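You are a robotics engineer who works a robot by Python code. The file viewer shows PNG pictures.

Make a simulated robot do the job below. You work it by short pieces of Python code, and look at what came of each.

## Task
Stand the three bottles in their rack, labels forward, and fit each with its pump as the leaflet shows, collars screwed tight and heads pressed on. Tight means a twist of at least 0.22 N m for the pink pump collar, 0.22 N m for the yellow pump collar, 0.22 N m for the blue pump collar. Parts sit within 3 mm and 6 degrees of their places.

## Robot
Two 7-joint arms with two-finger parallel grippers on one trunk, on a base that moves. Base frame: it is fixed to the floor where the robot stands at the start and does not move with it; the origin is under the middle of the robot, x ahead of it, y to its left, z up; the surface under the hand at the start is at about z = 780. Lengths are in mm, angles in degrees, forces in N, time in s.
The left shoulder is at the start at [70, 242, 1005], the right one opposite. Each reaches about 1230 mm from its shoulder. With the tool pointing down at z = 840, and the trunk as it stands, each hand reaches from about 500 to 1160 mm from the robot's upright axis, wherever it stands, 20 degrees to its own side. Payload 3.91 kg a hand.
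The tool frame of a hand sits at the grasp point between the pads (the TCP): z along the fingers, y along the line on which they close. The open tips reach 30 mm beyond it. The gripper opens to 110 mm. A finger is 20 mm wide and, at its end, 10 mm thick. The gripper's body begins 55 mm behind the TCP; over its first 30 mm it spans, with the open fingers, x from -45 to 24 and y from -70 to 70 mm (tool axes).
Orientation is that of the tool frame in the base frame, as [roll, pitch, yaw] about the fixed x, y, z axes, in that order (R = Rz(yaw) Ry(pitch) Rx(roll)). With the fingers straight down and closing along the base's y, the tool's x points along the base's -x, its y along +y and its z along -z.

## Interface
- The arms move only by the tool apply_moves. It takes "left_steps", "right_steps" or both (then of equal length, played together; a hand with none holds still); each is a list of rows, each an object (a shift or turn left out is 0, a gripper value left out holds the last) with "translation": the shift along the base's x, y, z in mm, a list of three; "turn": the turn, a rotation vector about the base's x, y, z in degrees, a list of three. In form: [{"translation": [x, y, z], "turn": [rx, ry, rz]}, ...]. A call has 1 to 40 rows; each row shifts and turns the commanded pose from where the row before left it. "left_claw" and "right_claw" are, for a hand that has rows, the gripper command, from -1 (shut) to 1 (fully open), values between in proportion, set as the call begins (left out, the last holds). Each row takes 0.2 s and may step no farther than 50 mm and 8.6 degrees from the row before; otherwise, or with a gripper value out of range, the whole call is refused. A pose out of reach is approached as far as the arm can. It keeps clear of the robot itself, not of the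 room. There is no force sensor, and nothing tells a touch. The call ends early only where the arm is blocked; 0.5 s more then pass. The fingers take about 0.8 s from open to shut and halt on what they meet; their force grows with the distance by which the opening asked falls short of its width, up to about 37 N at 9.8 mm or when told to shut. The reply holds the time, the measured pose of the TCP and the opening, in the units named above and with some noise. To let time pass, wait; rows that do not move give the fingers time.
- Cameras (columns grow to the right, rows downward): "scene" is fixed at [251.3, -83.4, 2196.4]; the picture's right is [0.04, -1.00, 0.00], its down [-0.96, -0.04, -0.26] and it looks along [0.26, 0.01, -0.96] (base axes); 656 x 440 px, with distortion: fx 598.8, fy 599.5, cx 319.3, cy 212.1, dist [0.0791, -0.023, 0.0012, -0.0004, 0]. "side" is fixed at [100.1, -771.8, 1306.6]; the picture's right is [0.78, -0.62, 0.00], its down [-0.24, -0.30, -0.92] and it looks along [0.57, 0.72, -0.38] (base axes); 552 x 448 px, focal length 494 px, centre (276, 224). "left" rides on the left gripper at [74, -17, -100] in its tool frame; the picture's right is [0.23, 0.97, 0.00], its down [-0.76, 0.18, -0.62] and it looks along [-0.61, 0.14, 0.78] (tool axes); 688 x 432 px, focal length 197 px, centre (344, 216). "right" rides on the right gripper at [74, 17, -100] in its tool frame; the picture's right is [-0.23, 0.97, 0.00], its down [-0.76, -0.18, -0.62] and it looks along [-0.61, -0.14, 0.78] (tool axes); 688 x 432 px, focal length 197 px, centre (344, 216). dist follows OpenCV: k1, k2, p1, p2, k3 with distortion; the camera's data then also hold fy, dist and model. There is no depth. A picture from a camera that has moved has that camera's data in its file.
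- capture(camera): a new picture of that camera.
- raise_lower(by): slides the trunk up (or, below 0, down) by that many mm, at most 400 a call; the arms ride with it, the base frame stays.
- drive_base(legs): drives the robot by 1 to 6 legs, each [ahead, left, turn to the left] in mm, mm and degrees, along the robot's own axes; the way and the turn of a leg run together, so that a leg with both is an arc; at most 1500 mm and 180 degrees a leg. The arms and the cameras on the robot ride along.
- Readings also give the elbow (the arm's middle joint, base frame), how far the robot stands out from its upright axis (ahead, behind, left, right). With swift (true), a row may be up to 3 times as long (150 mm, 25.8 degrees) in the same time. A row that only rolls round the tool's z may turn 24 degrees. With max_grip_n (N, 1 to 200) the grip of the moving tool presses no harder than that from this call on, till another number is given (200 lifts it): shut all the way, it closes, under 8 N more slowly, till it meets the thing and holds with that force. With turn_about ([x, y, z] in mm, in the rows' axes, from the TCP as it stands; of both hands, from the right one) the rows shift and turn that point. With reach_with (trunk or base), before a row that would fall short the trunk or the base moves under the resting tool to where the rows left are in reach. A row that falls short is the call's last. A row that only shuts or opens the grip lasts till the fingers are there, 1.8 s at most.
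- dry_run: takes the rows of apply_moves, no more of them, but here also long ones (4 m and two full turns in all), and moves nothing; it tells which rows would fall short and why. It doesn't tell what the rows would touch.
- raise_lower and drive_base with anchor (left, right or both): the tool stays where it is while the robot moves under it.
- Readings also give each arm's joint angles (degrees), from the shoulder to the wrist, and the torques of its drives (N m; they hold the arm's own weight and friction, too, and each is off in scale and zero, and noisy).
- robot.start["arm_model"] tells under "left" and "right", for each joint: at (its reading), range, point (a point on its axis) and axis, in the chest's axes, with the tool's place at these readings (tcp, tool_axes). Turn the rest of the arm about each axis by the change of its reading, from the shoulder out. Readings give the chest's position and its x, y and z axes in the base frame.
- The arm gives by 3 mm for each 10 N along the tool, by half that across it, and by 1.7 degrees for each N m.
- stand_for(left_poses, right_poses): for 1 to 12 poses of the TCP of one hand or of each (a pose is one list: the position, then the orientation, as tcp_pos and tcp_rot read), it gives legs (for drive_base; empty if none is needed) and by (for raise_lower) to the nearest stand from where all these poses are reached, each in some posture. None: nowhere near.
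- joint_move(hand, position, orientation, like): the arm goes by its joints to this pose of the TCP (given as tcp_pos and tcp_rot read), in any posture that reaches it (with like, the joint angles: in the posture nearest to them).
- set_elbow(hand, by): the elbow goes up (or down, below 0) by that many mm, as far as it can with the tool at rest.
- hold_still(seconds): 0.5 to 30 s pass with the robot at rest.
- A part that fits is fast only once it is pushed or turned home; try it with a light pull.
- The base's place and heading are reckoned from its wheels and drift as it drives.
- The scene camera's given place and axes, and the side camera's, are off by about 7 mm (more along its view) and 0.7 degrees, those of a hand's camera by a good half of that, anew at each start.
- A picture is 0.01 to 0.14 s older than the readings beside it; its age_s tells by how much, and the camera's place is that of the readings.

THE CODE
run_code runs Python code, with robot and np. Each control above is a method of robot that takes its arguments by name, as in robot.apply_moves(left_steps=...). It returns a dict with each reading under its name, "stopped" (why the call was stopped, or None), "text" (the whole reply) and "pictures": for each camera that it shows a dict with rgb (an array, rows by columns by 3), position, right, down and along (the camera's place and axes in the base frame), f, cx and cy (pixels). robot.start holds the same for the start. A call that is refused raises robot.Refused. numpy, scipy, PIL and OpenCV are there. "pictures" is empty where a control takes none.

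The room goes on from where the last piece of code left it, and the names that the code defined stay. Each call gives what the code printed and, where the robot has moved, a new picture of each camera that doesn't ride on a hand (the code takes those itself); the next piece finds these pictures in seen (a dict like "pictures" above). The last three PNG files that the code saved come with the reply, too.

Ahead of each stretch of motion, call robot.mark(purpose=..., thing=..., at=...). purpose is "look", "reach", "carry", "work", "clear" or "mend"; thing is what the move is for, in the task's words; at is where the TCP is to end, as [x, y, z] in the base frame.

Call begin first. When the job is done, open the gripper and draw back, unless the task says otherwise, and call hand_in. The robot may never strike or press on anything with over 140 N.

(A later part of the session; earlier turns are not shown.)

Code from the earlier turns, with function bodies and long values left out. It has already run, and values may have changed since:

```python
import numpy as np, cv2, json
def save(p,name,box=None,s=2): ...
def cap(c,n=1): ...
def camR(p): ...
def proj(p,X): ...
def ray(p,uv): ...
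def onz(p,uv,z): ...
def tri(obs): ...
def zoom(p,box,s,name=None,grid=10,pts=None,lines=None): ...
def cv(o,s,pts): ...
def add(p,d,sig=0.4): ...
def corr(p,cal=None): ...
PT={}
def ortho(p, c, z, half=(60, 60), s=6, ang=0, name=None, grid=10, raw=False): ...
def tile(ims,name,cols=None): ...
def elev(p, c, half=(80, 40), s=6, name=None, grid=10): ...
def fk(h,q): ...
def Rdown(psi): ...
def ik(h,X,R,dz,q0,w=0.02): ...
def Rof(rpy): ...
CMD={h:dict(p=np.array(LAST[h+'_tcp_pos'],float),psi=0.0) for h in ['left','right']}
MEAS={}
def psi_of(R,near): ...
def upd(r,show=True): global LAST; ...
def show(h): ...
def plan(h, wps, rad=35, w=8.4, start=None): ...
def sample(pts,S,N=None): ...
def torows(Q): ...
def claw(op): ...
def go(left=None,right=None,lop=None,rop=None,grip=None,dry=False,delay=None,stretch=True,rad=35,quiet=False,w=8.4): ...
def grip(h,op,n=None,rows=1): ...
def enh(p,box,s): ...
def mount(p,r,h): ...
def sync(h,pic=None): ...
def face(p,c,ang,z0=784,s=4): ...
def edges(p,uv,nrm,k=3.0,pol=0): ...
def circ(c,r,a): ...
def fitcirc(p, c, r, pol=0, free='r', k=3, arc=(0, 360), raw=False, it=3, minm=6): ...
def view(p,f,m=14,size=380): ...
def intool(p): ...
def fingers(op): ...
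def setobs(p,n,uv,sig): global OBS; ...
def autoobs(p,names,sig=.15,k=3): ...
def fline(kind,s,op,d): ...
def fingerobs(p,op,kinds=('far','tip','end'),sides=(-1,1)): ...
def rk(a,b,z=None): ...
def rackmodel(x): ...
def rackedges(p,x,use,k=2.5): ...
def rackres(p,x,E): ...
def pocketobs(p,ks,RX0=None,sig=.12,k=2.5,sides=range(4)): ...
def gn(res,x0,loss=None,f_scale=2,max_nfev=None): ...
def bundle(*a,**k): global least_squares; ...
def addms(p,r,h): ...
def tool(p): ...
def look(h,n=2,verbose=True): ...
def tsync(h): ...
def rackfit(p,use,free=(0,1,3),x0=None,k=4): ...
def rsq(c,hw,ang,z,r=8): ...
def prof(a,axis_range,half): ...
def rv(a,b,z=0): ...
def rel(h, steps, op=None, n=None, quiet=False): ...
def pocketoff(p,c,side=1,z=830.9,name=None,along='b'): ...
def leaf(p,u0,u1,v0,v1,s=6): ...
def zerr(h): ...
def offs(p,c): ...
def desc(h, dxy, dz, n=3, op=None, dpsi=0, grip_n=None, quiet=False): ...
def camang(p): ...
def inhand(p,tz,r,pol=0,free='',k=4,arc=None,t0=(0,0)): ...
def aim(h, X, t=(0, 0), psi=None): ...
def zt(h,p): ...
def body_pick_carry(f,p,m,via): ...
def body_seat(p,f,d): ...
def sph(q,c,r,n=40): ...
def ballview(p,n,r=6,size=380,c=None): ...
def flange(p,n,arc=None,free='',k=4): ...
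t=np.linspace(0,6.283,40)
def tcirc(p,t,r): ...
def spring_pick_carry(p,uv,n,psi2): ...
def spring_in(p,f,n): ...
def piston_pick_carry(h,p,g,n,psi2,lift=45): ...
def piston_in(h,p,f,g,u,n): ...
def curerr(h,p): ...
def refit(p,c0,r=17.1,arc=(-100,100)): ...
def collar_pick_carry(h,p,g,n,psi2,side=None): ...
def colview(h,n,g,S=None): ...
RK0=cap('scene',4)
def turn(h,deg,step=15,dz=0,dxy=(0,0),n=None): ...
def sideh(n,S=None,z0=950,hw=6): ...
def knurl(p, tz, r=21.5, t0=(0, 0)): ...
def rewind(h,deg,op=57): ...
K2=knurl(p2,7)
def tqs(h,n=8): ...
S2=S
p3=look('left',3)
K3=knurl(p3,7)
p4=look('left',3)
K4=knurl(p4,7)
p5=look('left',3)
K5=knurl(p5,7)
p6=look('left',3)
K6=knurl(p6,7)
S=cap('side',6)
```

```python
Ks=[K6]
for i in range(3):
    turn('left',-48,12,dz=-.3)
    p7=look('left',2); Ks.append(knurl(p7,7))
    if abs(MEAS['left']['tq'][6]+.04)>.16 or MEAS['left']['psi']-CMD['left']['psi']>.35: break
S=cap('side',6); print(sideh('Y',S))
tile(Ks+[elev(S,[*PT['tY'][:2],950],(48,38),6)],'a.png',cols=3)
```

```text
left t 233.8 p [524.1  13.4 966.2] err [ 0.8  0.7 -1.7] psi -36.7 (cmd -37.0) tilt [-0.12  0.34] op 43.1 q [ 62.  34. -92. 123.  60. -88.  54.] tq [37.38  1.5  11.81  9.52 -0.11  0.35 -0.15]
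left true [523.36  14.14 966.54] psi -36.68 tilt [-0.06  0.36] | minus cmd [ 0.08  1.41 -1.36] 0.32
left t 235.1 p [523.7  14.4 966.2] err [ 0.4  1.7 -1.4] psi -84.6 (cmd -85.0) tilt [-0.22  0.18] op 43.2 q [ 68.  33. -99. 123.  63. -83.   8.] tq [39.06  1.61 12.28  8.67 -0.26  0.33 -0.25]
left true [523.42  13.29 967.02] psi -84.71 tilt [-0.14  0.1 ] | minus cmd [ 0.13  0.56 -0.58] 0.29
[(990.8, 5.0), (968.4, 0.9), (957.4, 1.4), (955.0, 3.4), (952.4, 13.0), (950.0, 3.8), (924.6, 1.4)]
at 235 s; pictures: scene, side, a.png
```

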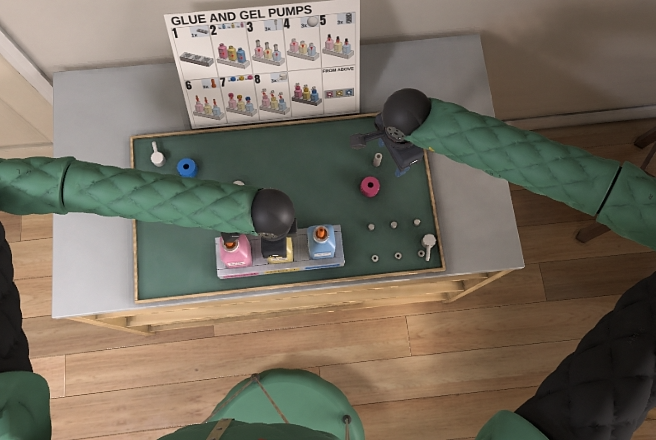

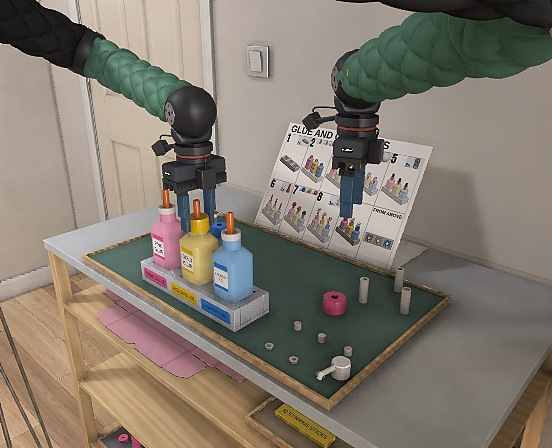

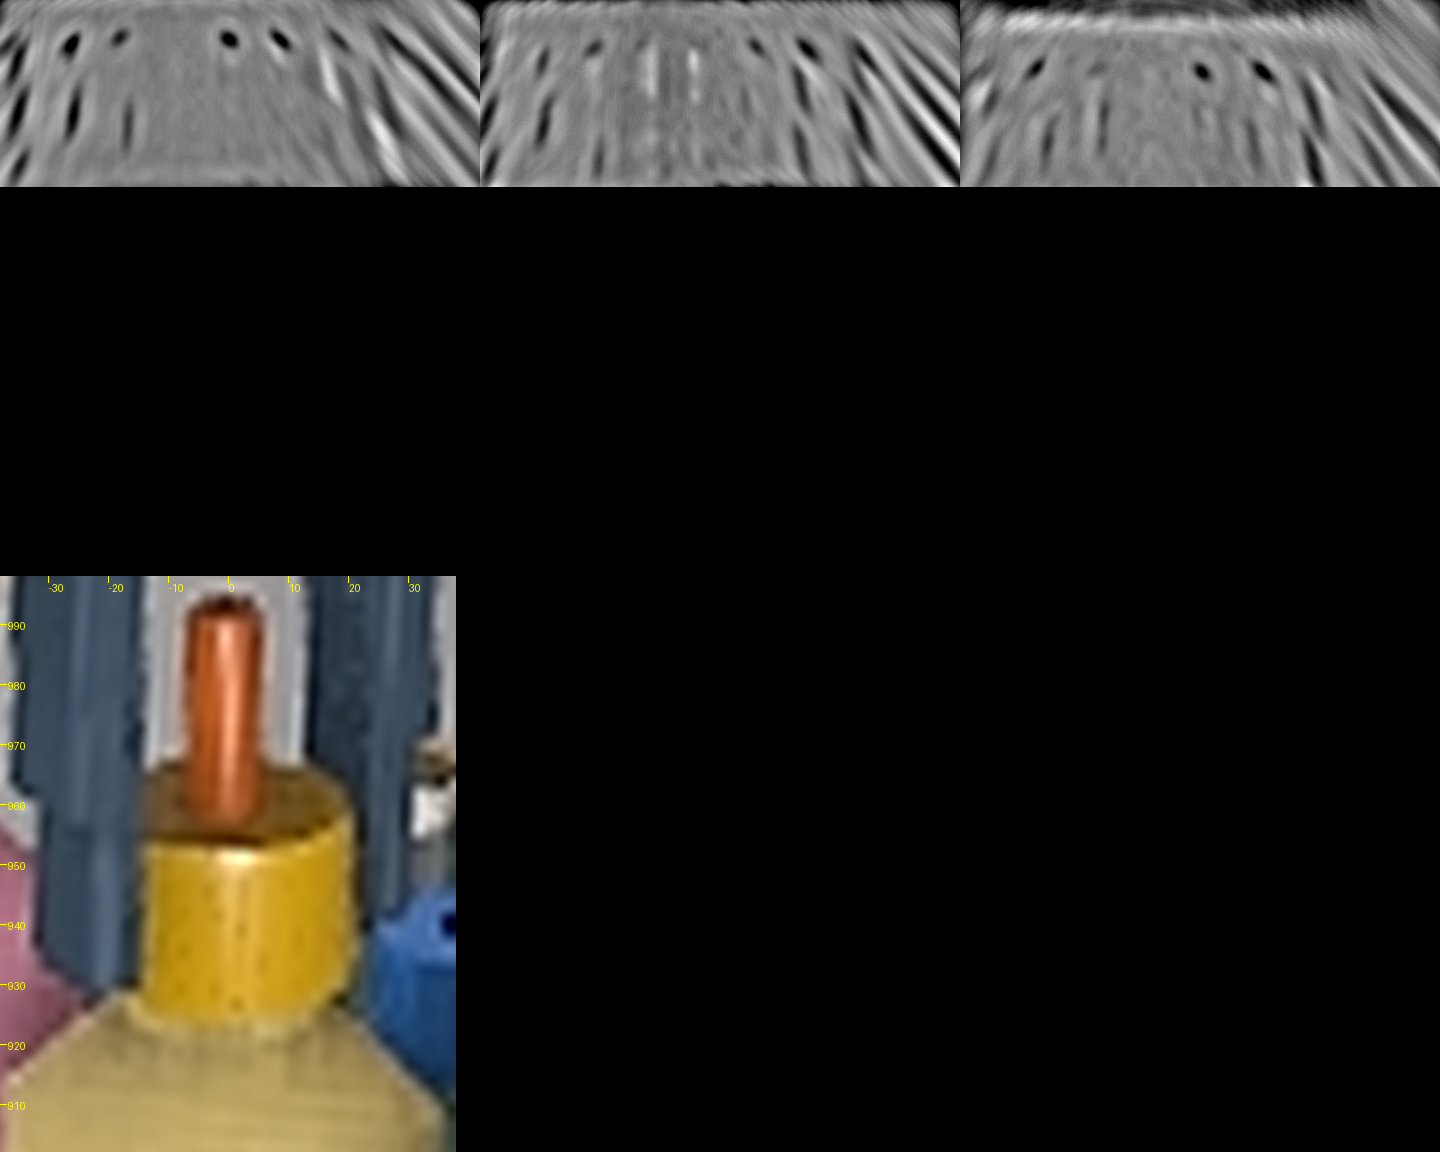

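```python
C=cap('scene',6)
a=enh(zoom(RK0,(205,205,355,290),6)) if False else zoom(RK0,(205,205,355,290),6); b=zoom(C,(205,205,355,290),6)
tile([zoom(p6,(270,110,420,260),6),zoom(p7,(270,110,420,260),6),a,b],'a.png',cols=2)
for p in (p5,p6,p7):
    g=inhand(p,9.0,21.3,0,k=3,free='z'); print(g['t'].round(2),g['c'].round(1),g['rms'])
```

```text
[-1.38  0.13  8.06] [523.9  16.8 957.8] 0.11008468904328299
[-1.52  0.36  8.62] [526.3  15.1 957.5] 0.14801059970142363
[0.31 0.33 9.36] [523.7  13.6 957.7] 0.11133117476790666
at 235 s; pictures: a.png
```

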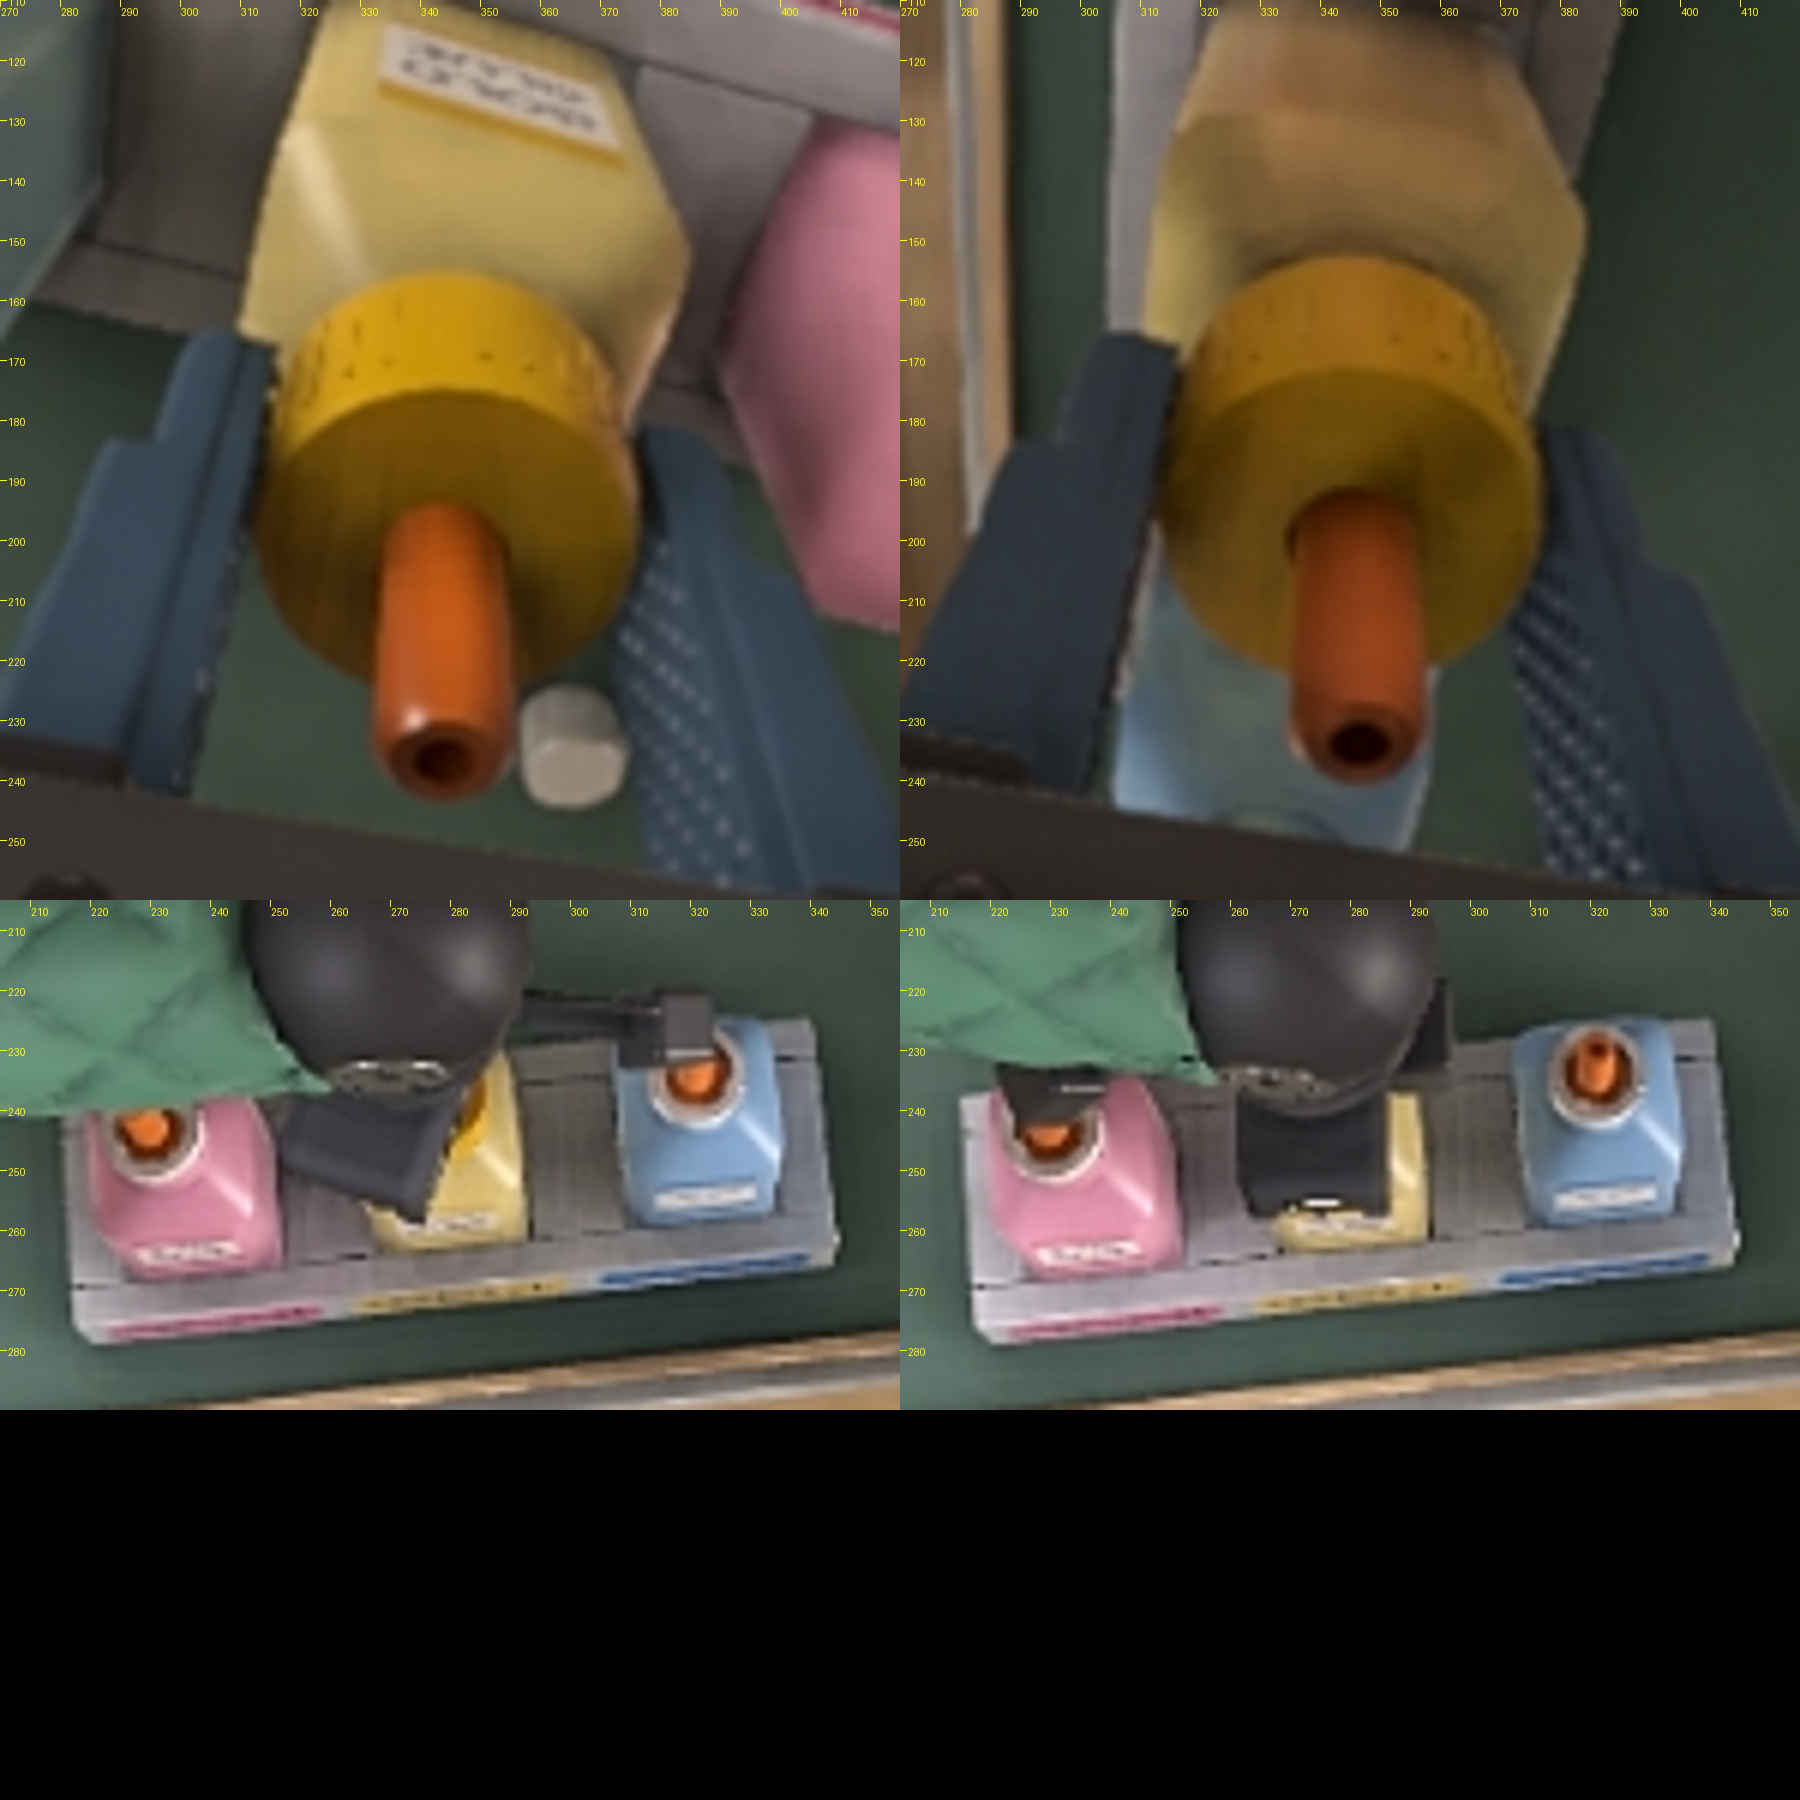

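```python
def kn(p,tz=9.0):
    g=inhand(p,tz,21.3,0,k=3,free='z'); return knurl(p,g['t'][2]-2,t0=g['t'][:2]),g['t']
Ks=[kn(p)[0] for p in (p5,p6,p7)]
for i in range(2):
    turn('left',-10,10,n=24)
    p8=look('left',3); k,tt=kn(p8); Ks.append(k); print(tt.round(2))
    if MEAS['left']['tq'][6]<-.42 or MEAS['left']['psi']-CMD['left']['psi']>.7: break
tile(Ks,'a.png',cols=1)
```

```text
left t 235.8 p [523.8  14.3 966.1] err [ 0.5  1.6 -1.5] psi -94.3 (cmd -95.0) tilt [-0.29  0.12] op 42.1 q [  70.   33. -101.  123.   63.  -82.   -1.] tq [39.88  1.05 12.3   8.09 -0.33  0.3  -0.56]
left true [522.55  14.09 967.33] psi -94.38 tilt [-0.25  0.17] | minus cmd [-0.74  1.36 -0.27] 0.62
[0.22 0.29 9.44]
at 236 s; pictures: scene, side, a.png
```

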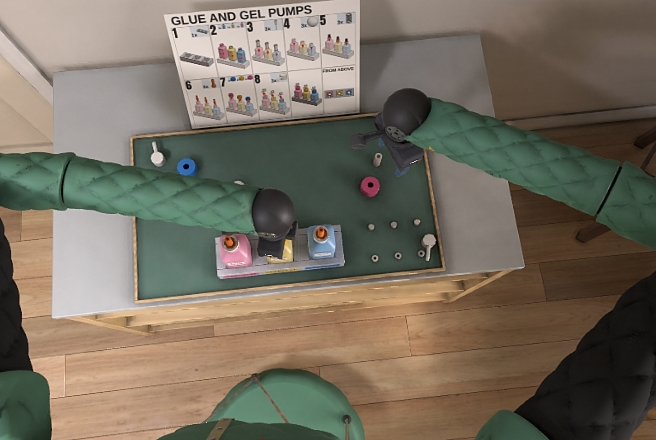

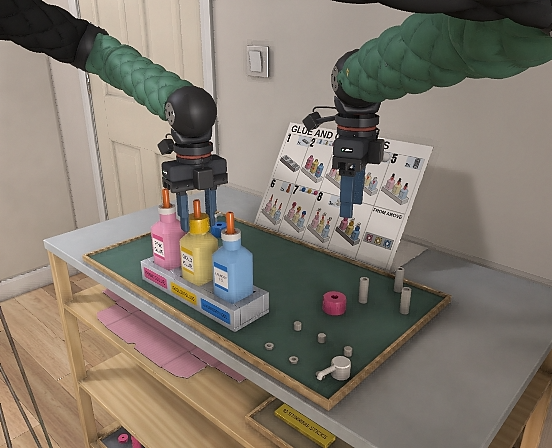

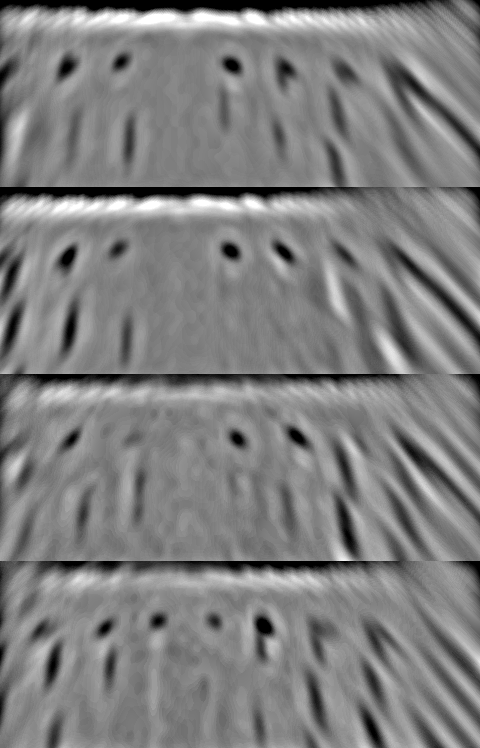

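```python
c=CMD['left']['p'].copy(); ps=CMD['left']['psi']
robot.mark(purpose="clear",thing="yellow collar",at=[c[0],c[1],1040])
grip('left',62)
x,y=aim('left',PT['cB'],(0,0),10)
robot.mark(purpose="reach",thing="blue collar",at=[*PT['cB'][:2],826.5])
go(left=[(c[0],c[1],1050,ps,35,20),(x-25,y-30,1030,-10,45,45),(x,y,930,10,42,25),(x,y,863,10,22)])
p=look('left',3); g=fitcirc(p,PT['cB'],6.8,1,k=4,free=''); g2=fitcirc(p,g['c'],21.3,0,k=3,free='z'); print(g['c'],g['rms'],g2['c'],g2['rms'],offs(p,g['c']))
S=cap('side',6)
tile([zoom(p,(290,90,400,220),6,lines=[g['line'],g2['line']]),elev(S,[*PT['tY'][:2],950],(60,38),6)],'a.png')
```

```text
left t 237.0 p [524.5  12.9 966.1] err [ 1.2  0.2 -1.5] psi -94.9 (cmd -95.0) tilt [-0.27  0.32] op 61.9 q [  70.   33. -101.  123.   63.  -82.   -1.] tq [38.01  1.3  11.71  7.73 -0.3   0.39 -0.07]
left t 241.8 p [714.4 255.3 860.2] err [-0.2  0.8 -2.8] psi 9.8 (cmd 10.0) tilt [-0.33  0.15] op 61.9 q [ 60.  48. -89. 100.  66. -73.  65.] tq [38.39  8.73 12.51  6.91 -0.18  0.25 -0.03]
left true [714.93 255.76 860.12] psi 9.77 tilt [-0.32  0.02] | minus cmd [ 0.36  1.26 -2.88] -0.23
[715.70119186 255.20966412 815.47017107] 0.19176096989035812 [712.83148576 253.99877637 819.34766212] 0.16297216168818607 [  0.77488052  -0.55268822 -44.64962767]
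at 242 s; pictures: scene, side, a.png
```

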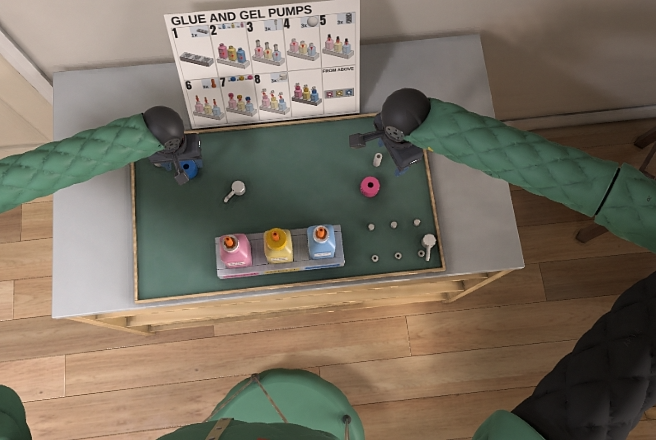

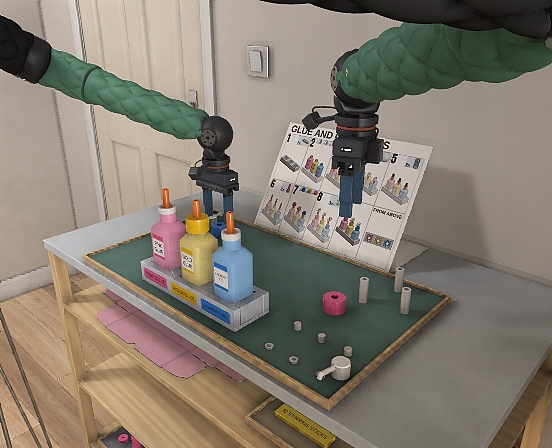

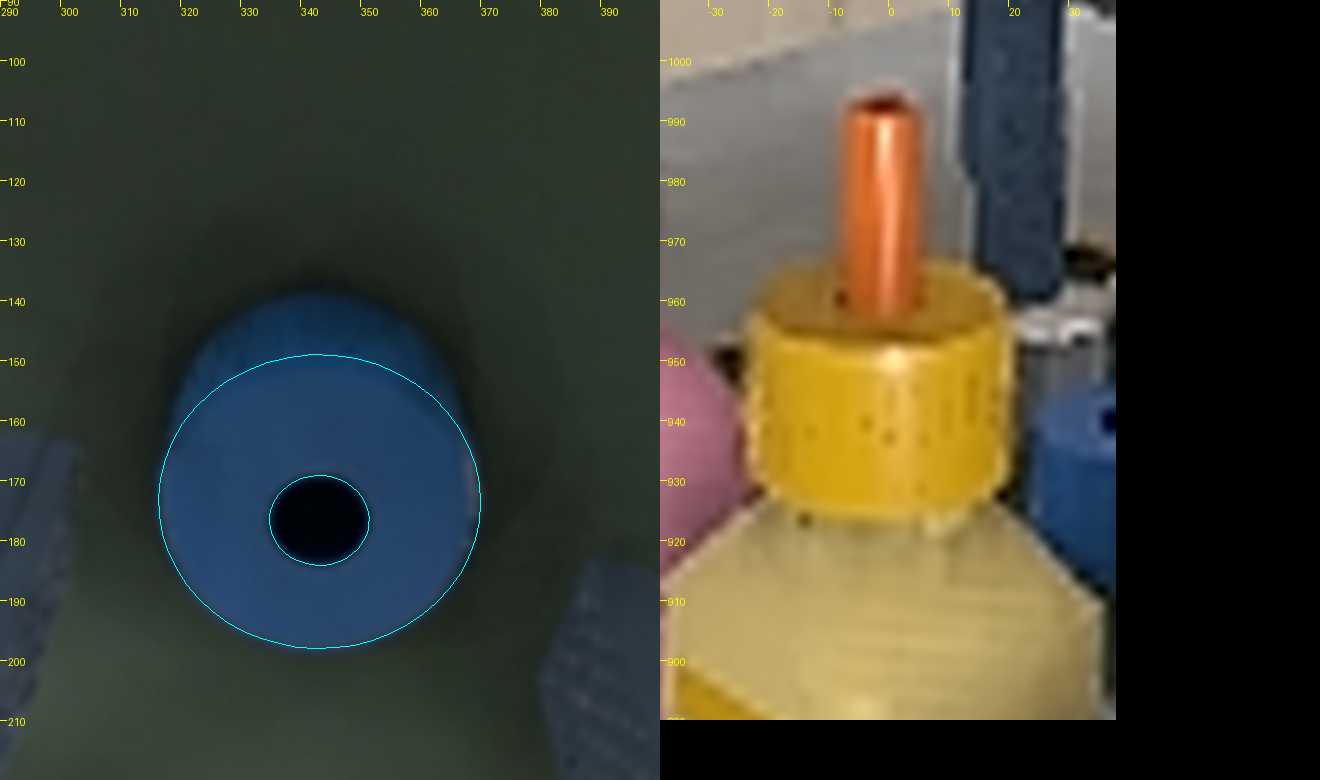

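```python
p,f,g,S=collar_pick_carry('left',p,g,'B',68)
```

```text
left t 243.0 p [715.4 254.2 827.7] err [ 0.1  0.2 -1.6] psi 9.8 (cmd 10.0) tilt [-0.43  0.13] op 61.9 q [ 59.  47. -89.  98.  65. -71.  64.] tq [38.45  8.29 12.49  7.56 -0.36  0.4   0.03]
left t 244.4 p [715.5 255.  827.8] err [ 0.2  1.  -1.5] psi 9.8 (cmd 10.0) tilt [-0.03  0.2 ] op 43.4 q [ 59.  47. -89.  98.  65. -71.  64.] tq [39.24  8.66 12.75  6.82 -0.22  0.27 -0.08]
left true [716.06 253.3  827.36] psi 9.78 tilt [-0.07  0.09] | minus cmd [ 0.71 -0.66 -1.98] -0.22
hole in tool [-0.3352723  -0.1185783  11.97963422] 6.789685772940035 0.04287676196335623
left t 249.0 p [ 536.8  -78.1 1043. ] err [-0.6  0.5 -1.3] psi 67.8 (cmd 68.0) tilt [ 0.09 -0.04] op 43.4 q [ 64.  23. -84. 121.  66. -98. 162.] tq [40.31 -0.99 12.58  7.52 -0.21  0.32 -0.09]
left true [ 537.16  -77.25 1042.1 ] psi 67.76 tilt [ 0.07 -0.16] | minus cmd [-0.24  1.34 -2.2 ] -0.24
hole in tool [-0.16683923 -0.24939359 11.98028649] [ 537.47387303  -77.22084061 1030.12465908]
flange [539.4094079  -78.55159827 957.        ] [ 0.17772761 -2.37901355 85.11084761] 0.06991017633233962 err [-0.76954426  0.81113061 -1.74766202]
at 249 s; pictures: scene, side, a.png
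```

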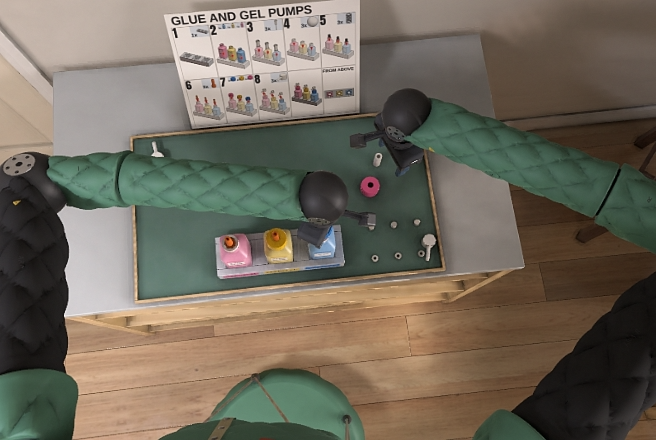

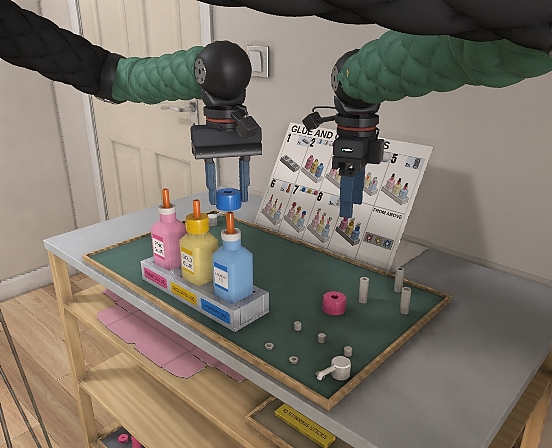

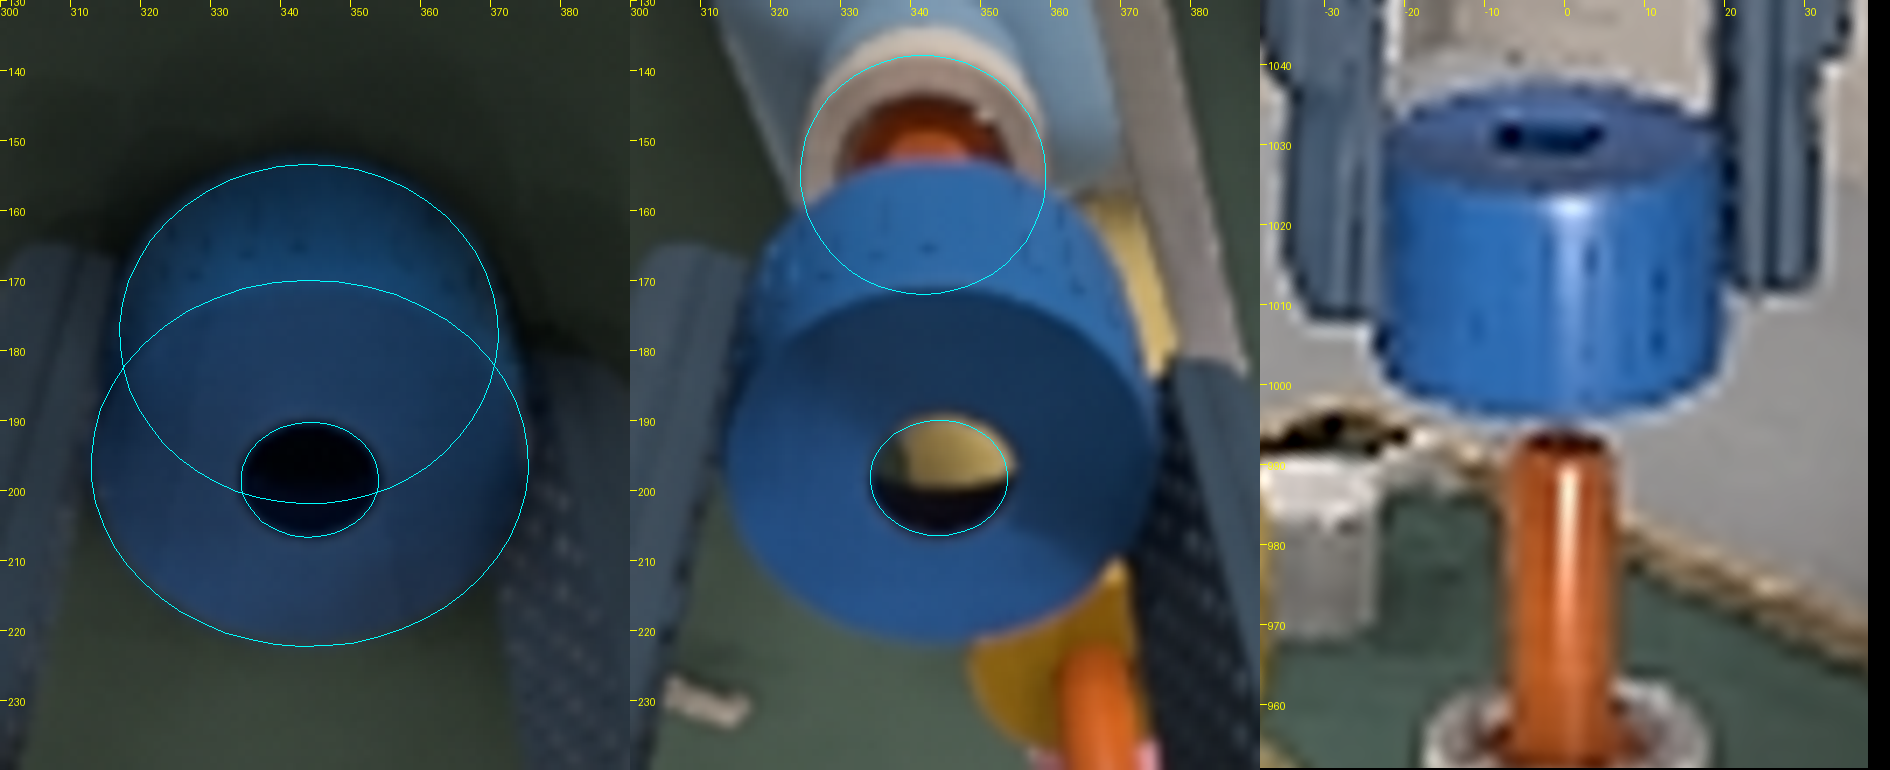

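```python
desc('left',(.7,-.8),-30,3)
p=look('left',4); g=inhand(p,g['t'][2],g['r'],1,k=2,t0=g['t'][:2]); print('hole',g['t'],g['c'],'err',curerr('left',p))
S=cap('side',6)
tile([zoom(p,(300,130,390,240),7,lines=[g['line'],proj(corr(p),circ(np.array(PT['tB']),6.4,t))]),elev(S,[*PT['tB'][:2],980],(48,38),8)],'a.png')
```

```text
left t 250.0 p [ 538.9  -78.4 1015.6] err [0.8 1.  1.3] psi 67.8 (cmd 68.0) tilt [ 0. -0.] op 43.4 q [ 62.  23. -85. 120.  64. -96. 161.] tq [39.35 -0.44 12.45  8.34 -0.27  0.44 -0.04]
left true [ 538.94  -76.65 1015.4 ] psi 67.83 tilt [-0.12 -0.06] | minus cmd [0.83 2.74 1.1 ] -0.17
hole [-0.23573043 -0.20096289 11.98024633] [ 539.18550569  -76.51535839 1003.422652  ] err [0.46579    1.76155229 1.20178438]
at 250 s; pictures: scene, side, a.png
```

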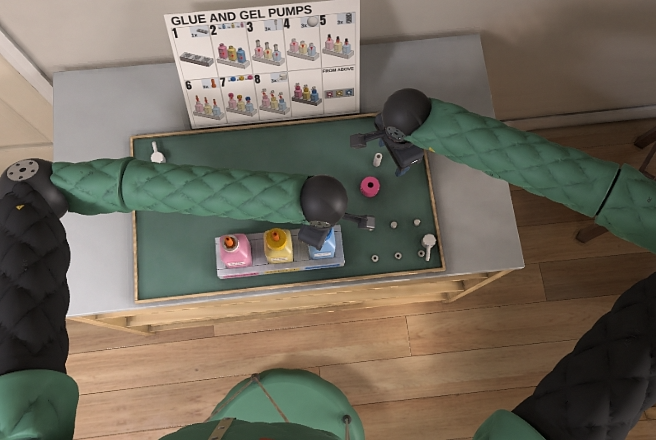

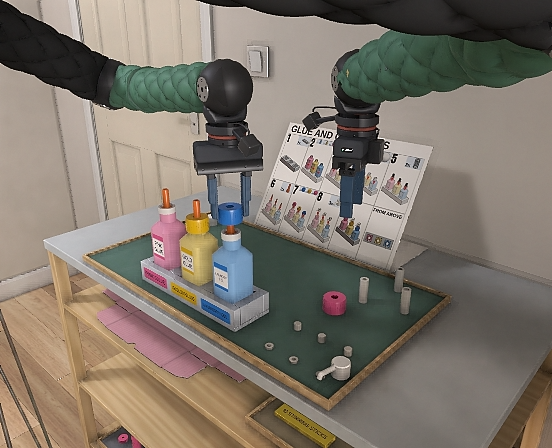

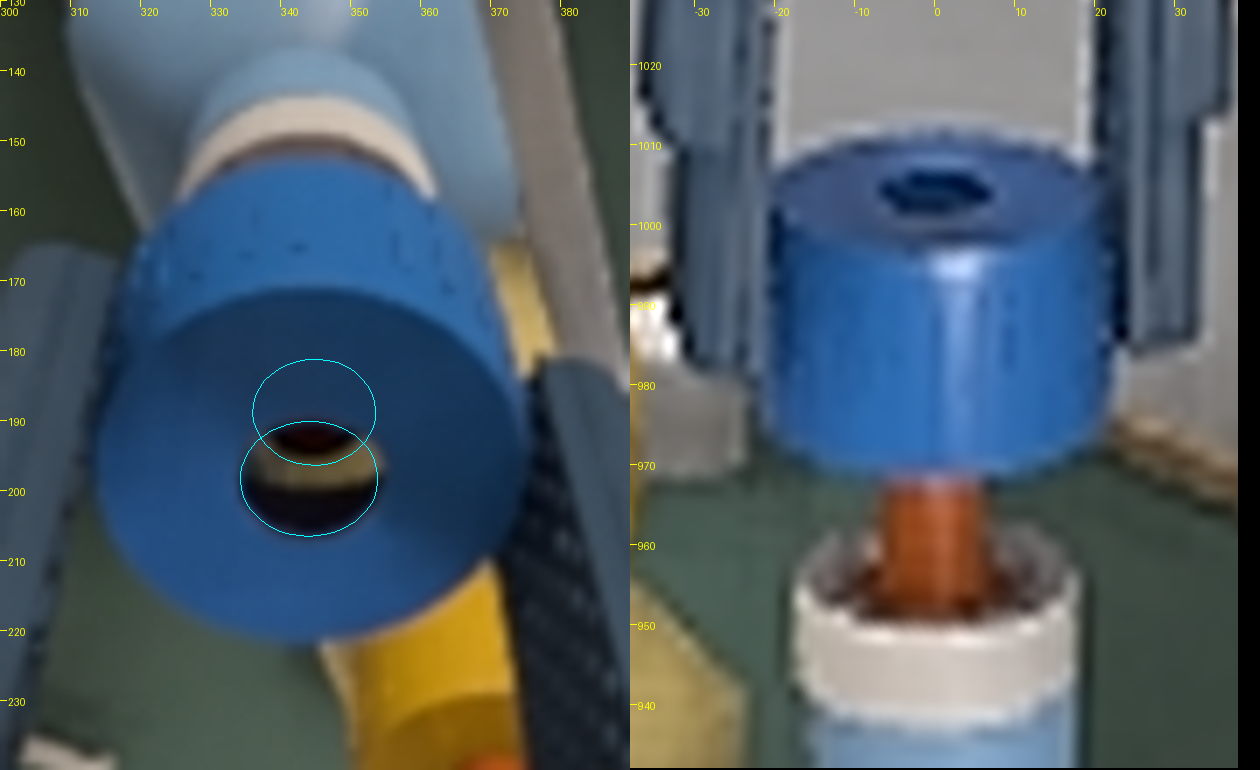

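```python
f=refit(p,[*PT['tB'][:2],957],arc=(-28,28)); print(f['c'],f['t'],f['rms'])
tile([zoom(p,(320,130,370,215),12,lines=[g['line'],f['line'],proj(corr(p),circ(np.array([*f['c'][:2],992.6]),5.6,t))])],'a.png')
```

```text
[539.18364749 -77.01208886 957.        ] [ 0.14774083 -0.45805552 58.4032602 ] 0.03867247567849781
at 250 s; pictures: a.png
```

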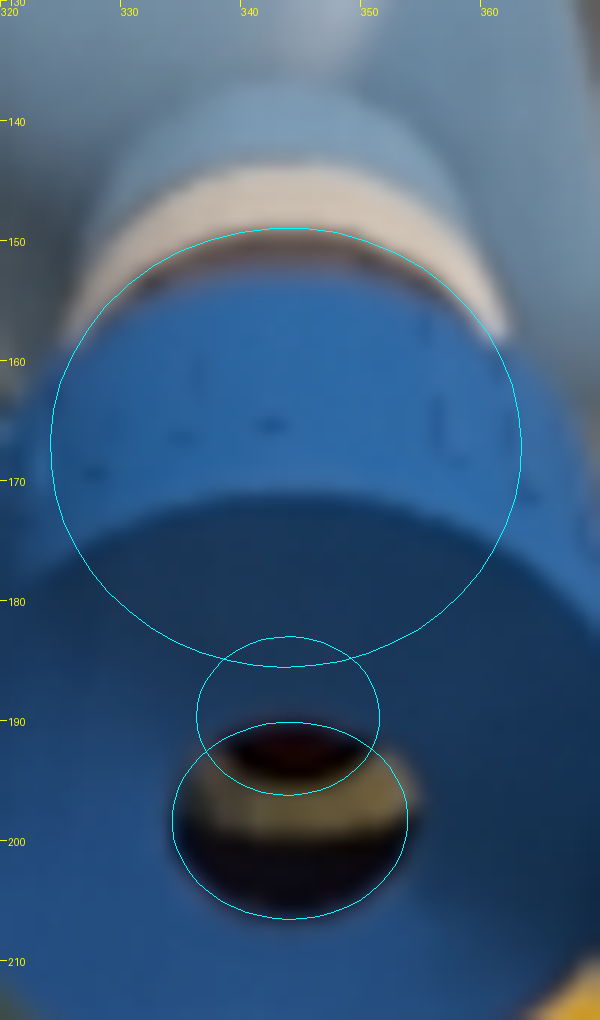

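```python
desc('left',(-.2,-.7),-20,4)
p=look('left',3); o=inhand(p,g['t'][2],21.3,0,k=2,t0=g['t'][:2],free=''); print(o['t'],o['c'],'err',curerr('left',p))
S=cap('side',5)
tile([zoom(p,(300,130,390,240),7,lines=[g['line'],o['line']]),elev(S,[*PT['tB'][:2],970],(48,38),8)],'a.png')
```

```text
left t 251.1 p [537.9 -79.  993.3] err [-0.   1.1 -1. ] psi 67.8 (cmd 68.0) tilt [-0.08 -0.19] op 43.4 q [ 61.  23. -86. 118.  62. -95. 161.] tq [38.76 -0.12 12.1   8.77 -0.32  0.41 -0.07]
left true [537.6  -77.72 993.17] psi 67.72 tilt [ 0.13 -0.2 ] | minus cmd [-0.3   2.36 -1.13] -0.28
[-0.77342842  0.09777578 11.97796801] [537.830433   -77.00897362 981.18691101] err [-0.50106202  1.62461095 -1.06652922]
at 251 s; pictures: scene, side, a.png
```

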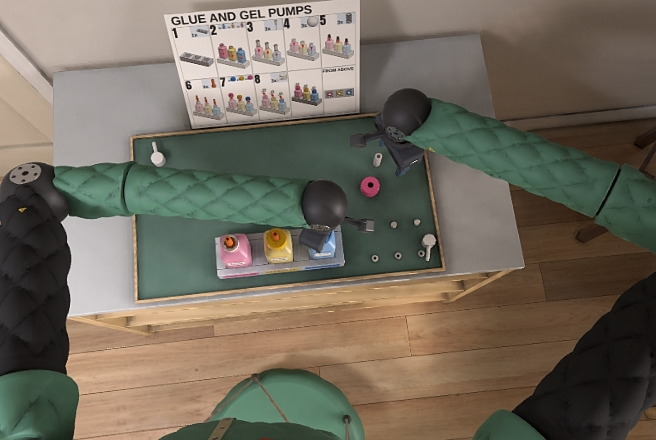

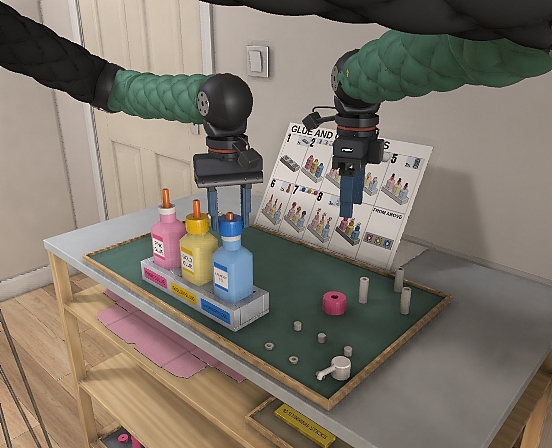

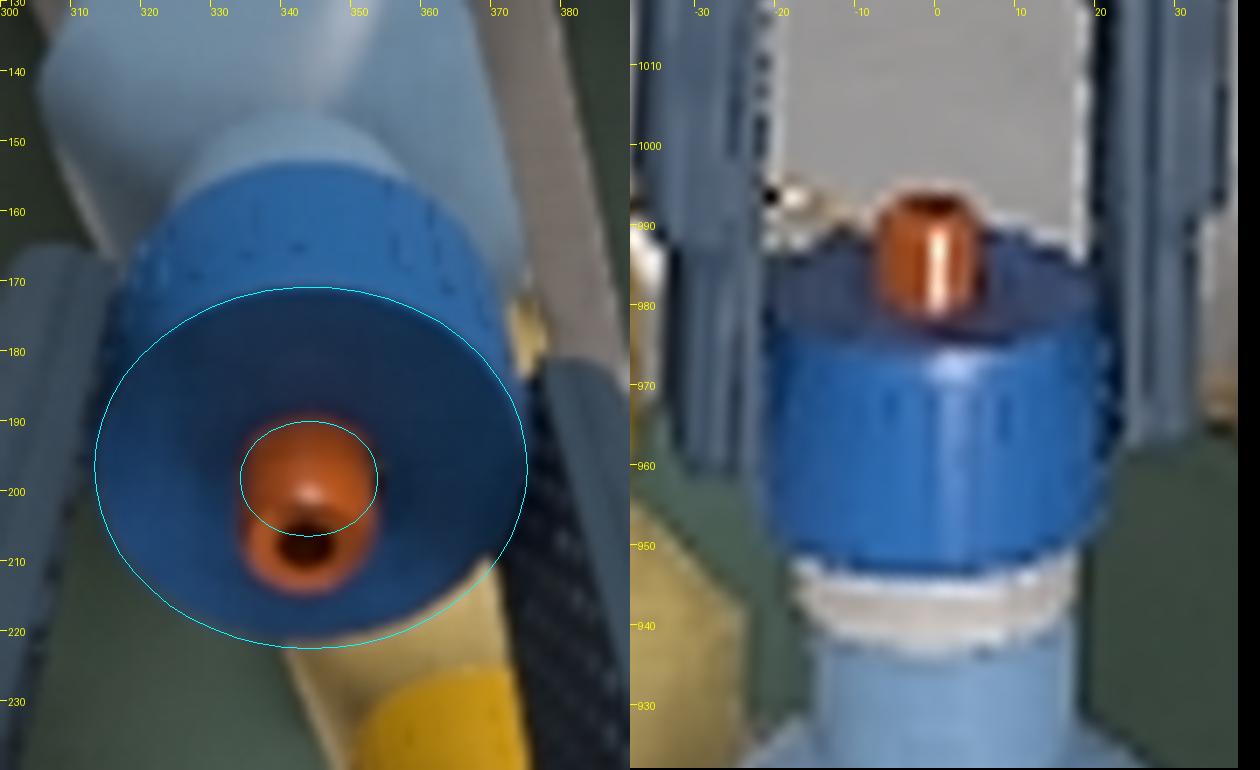

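```python
for tot in (330,345):
    k=int(tot/15)
    print(tot,robot.dry_run(left_steps=[dict(translation=[0,0,-16],turn=[0,0,0])]+[dict(translation=[0,0,-.12],turn=[0,0,-15])]*k)['text'])
print([ (j['range']) for j in robot.start['arm_model']['left']['joints']] if 'joints' in robot.start['arm_model']['left'] else robot.start['arm_model']['left'])
desc('left',(.3,0),-16,4)
p=look('left',3); o=inhand(p,g['t'][2],21.3,0,k=2,t0=g['t'][:2],free=''); print(o['t'],o['c'],'err',curerr('left',p))
S=cap('side',5); print(sideh('B',S))
tile([zoom(p,(300,130,390,240),7,lines=[g['line'],o['line']]),elev(S,[*PT['tB'][:2],960],(48,38),8)],'a.png')
```

```text
330 every row is in reach
345 every row is in reach
{'at': [104.54, 43.35, -74.6, 86.49, 99.57, -115.37, 46.71], 'range': [[-66.0, 170.0], [-23.0, 147.0], [-147.0, 147.0], [2.0, 144.0], [-164.0, 164.0], [-115.0, 115.0], [-172.0, 172.0]], 'point': [[60.2, 157.0, 1.2], [60.2, 243.6, 1.1], [174.1, 355.0, 31.7], [461.0, 588.9, 119.1], [583.4, 511.0, 195.4], [791.1, 287.9, 344.9], [792.1, 287.9, 289.9]], 'axis': [[0.0, -1.0, 0.0011], [-0.2605, 0.001, 0.9655], [-0.7021, -0.6867, -0.1887], [0.4272, -0.1941, -0.8831], [-0.6117, 0.6572, -0.4404], [-0.7276, -0.6859, -0.0129], [-0.0185, 0.0007, 0.9998]], 'slides': [False, False, False, False, False, False, False], 'tcp': [794.6, 287.7, 155.0], 'tool_axes': [[-0.9998, -0.0002, -0.0185], [-0.0002, 1.0, -0.0007], [0.0185, -0.0007, -0.9998]]}
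left t 252.3 p [538.4 -79.6 980.2] err [0.2 0.5 1.9] psi 67.8 (cmd 68.0) tilt [-0.02 -0.32] op 43.4 q [ 60.  24. -87. 118.  61. -94. 160.] tq [34.49  1.57  8.55  6.16 -0.46  0.08 -0.08]
left true [538.13 -78.74 980.27] psi 67.90 tilt [-0.01 -0.17] | minus cmd [-0.07  1.34  1.97] -0.1
[-0.81462308  0.1182387  11.97826748] [538.32712094 -77.97722652 968.28957353] err [-0.28558143  0.81465163  1.93512303]
[(993.6, 9.0), (991.4, 4.5), (978.4, 1.0), (969.0, 0.9), (966.0, 2.6), (963.8, 2.0), (960.6, 7.1), (957.0, 2.6), (934.2, 1.8), (931.8, 5.9), (929.6, 2.1), (918.6, 2.3), (915.4, 1.3)]
at 252 s; pictures: scene, side, a.png
```

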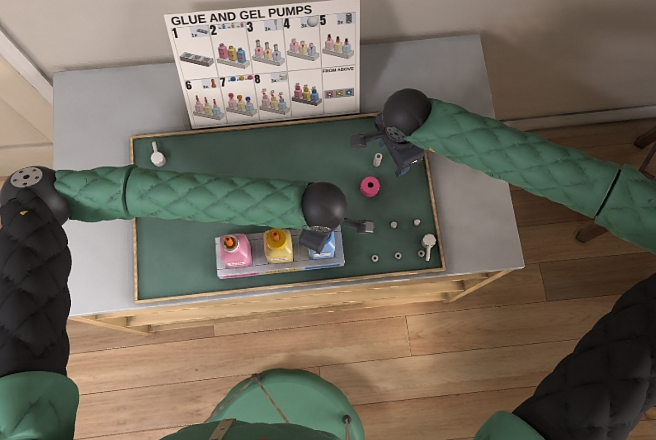

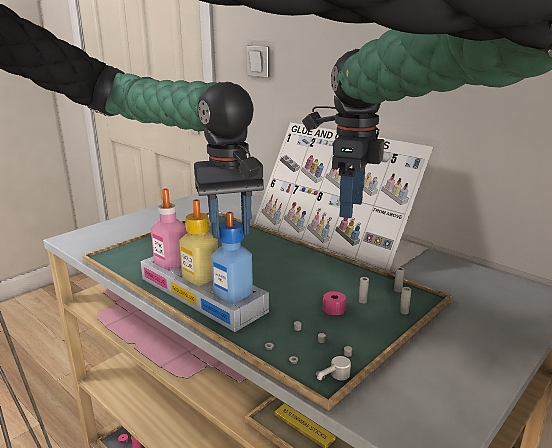

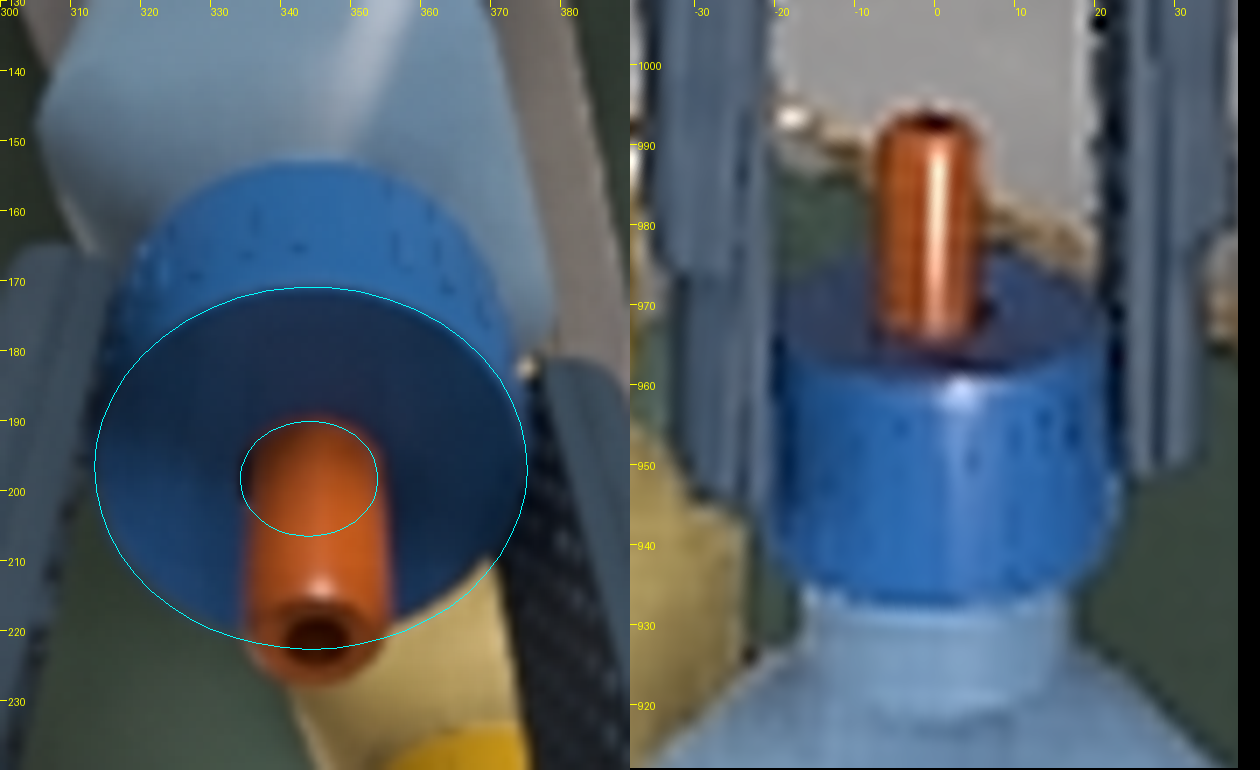

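```python
robot.mark(purpose="work",thing="blue collar",at=[*PT['tB'][:2],971])
K0=knurl(p,10)
turn('left',-338,15,dz=-2.0)
p=look('left',3); K1=knurl(p,10); o=inhand(p,g['t'][2],21.3,0,k=2,t0=g['t'][:2],free=''); print(o['t'],o['c'],'err',curerr('left',p))
S=cap('side',5); print(sideh('B',S))
tile([K0,K1,zoom(p,(300,130,390,240),6,lines=[o['line']]),elev(S,[*PT['tB'][:2],960],(48,38),6)],'a.png',cols=2)
```

```text
left t 257.3 p [539.7 -79.1 978.1] err [1.5 1.  1.8] psi -269.9 (cmd -270.0) tilt [0.1 0.1] op 43.4 q [  94.   15. -122.  117.   77.  -61. -165.] tq [40.63 -0.07  8.68  4.01 -0.02  0.19 -0.08]
left true [537.74 -78.56 977.68] psi -269.93 tilt [0.13 0.09] | minus cmd [-0.46  1.53  1.38] 0.07
[-0.81352334 -0.17359486 11.98112311] [537.94288924 -77.72505968 965.70109793] err [0.16936702 1.15553713 1.59021946]
[(993.6, 8.8), (991.2, 3.6), (965.2, 1.5), (963.2, 3.8), (961.0, 1.8), (959.4, 3.0), (957.2, 11.1), (954.8, 4.8), (932.0, 1.4), (929.4, 3.4), (918.8, 1.5), (915.4, 1.0)]
at 257 s; pictures: scene, side, a.png
```

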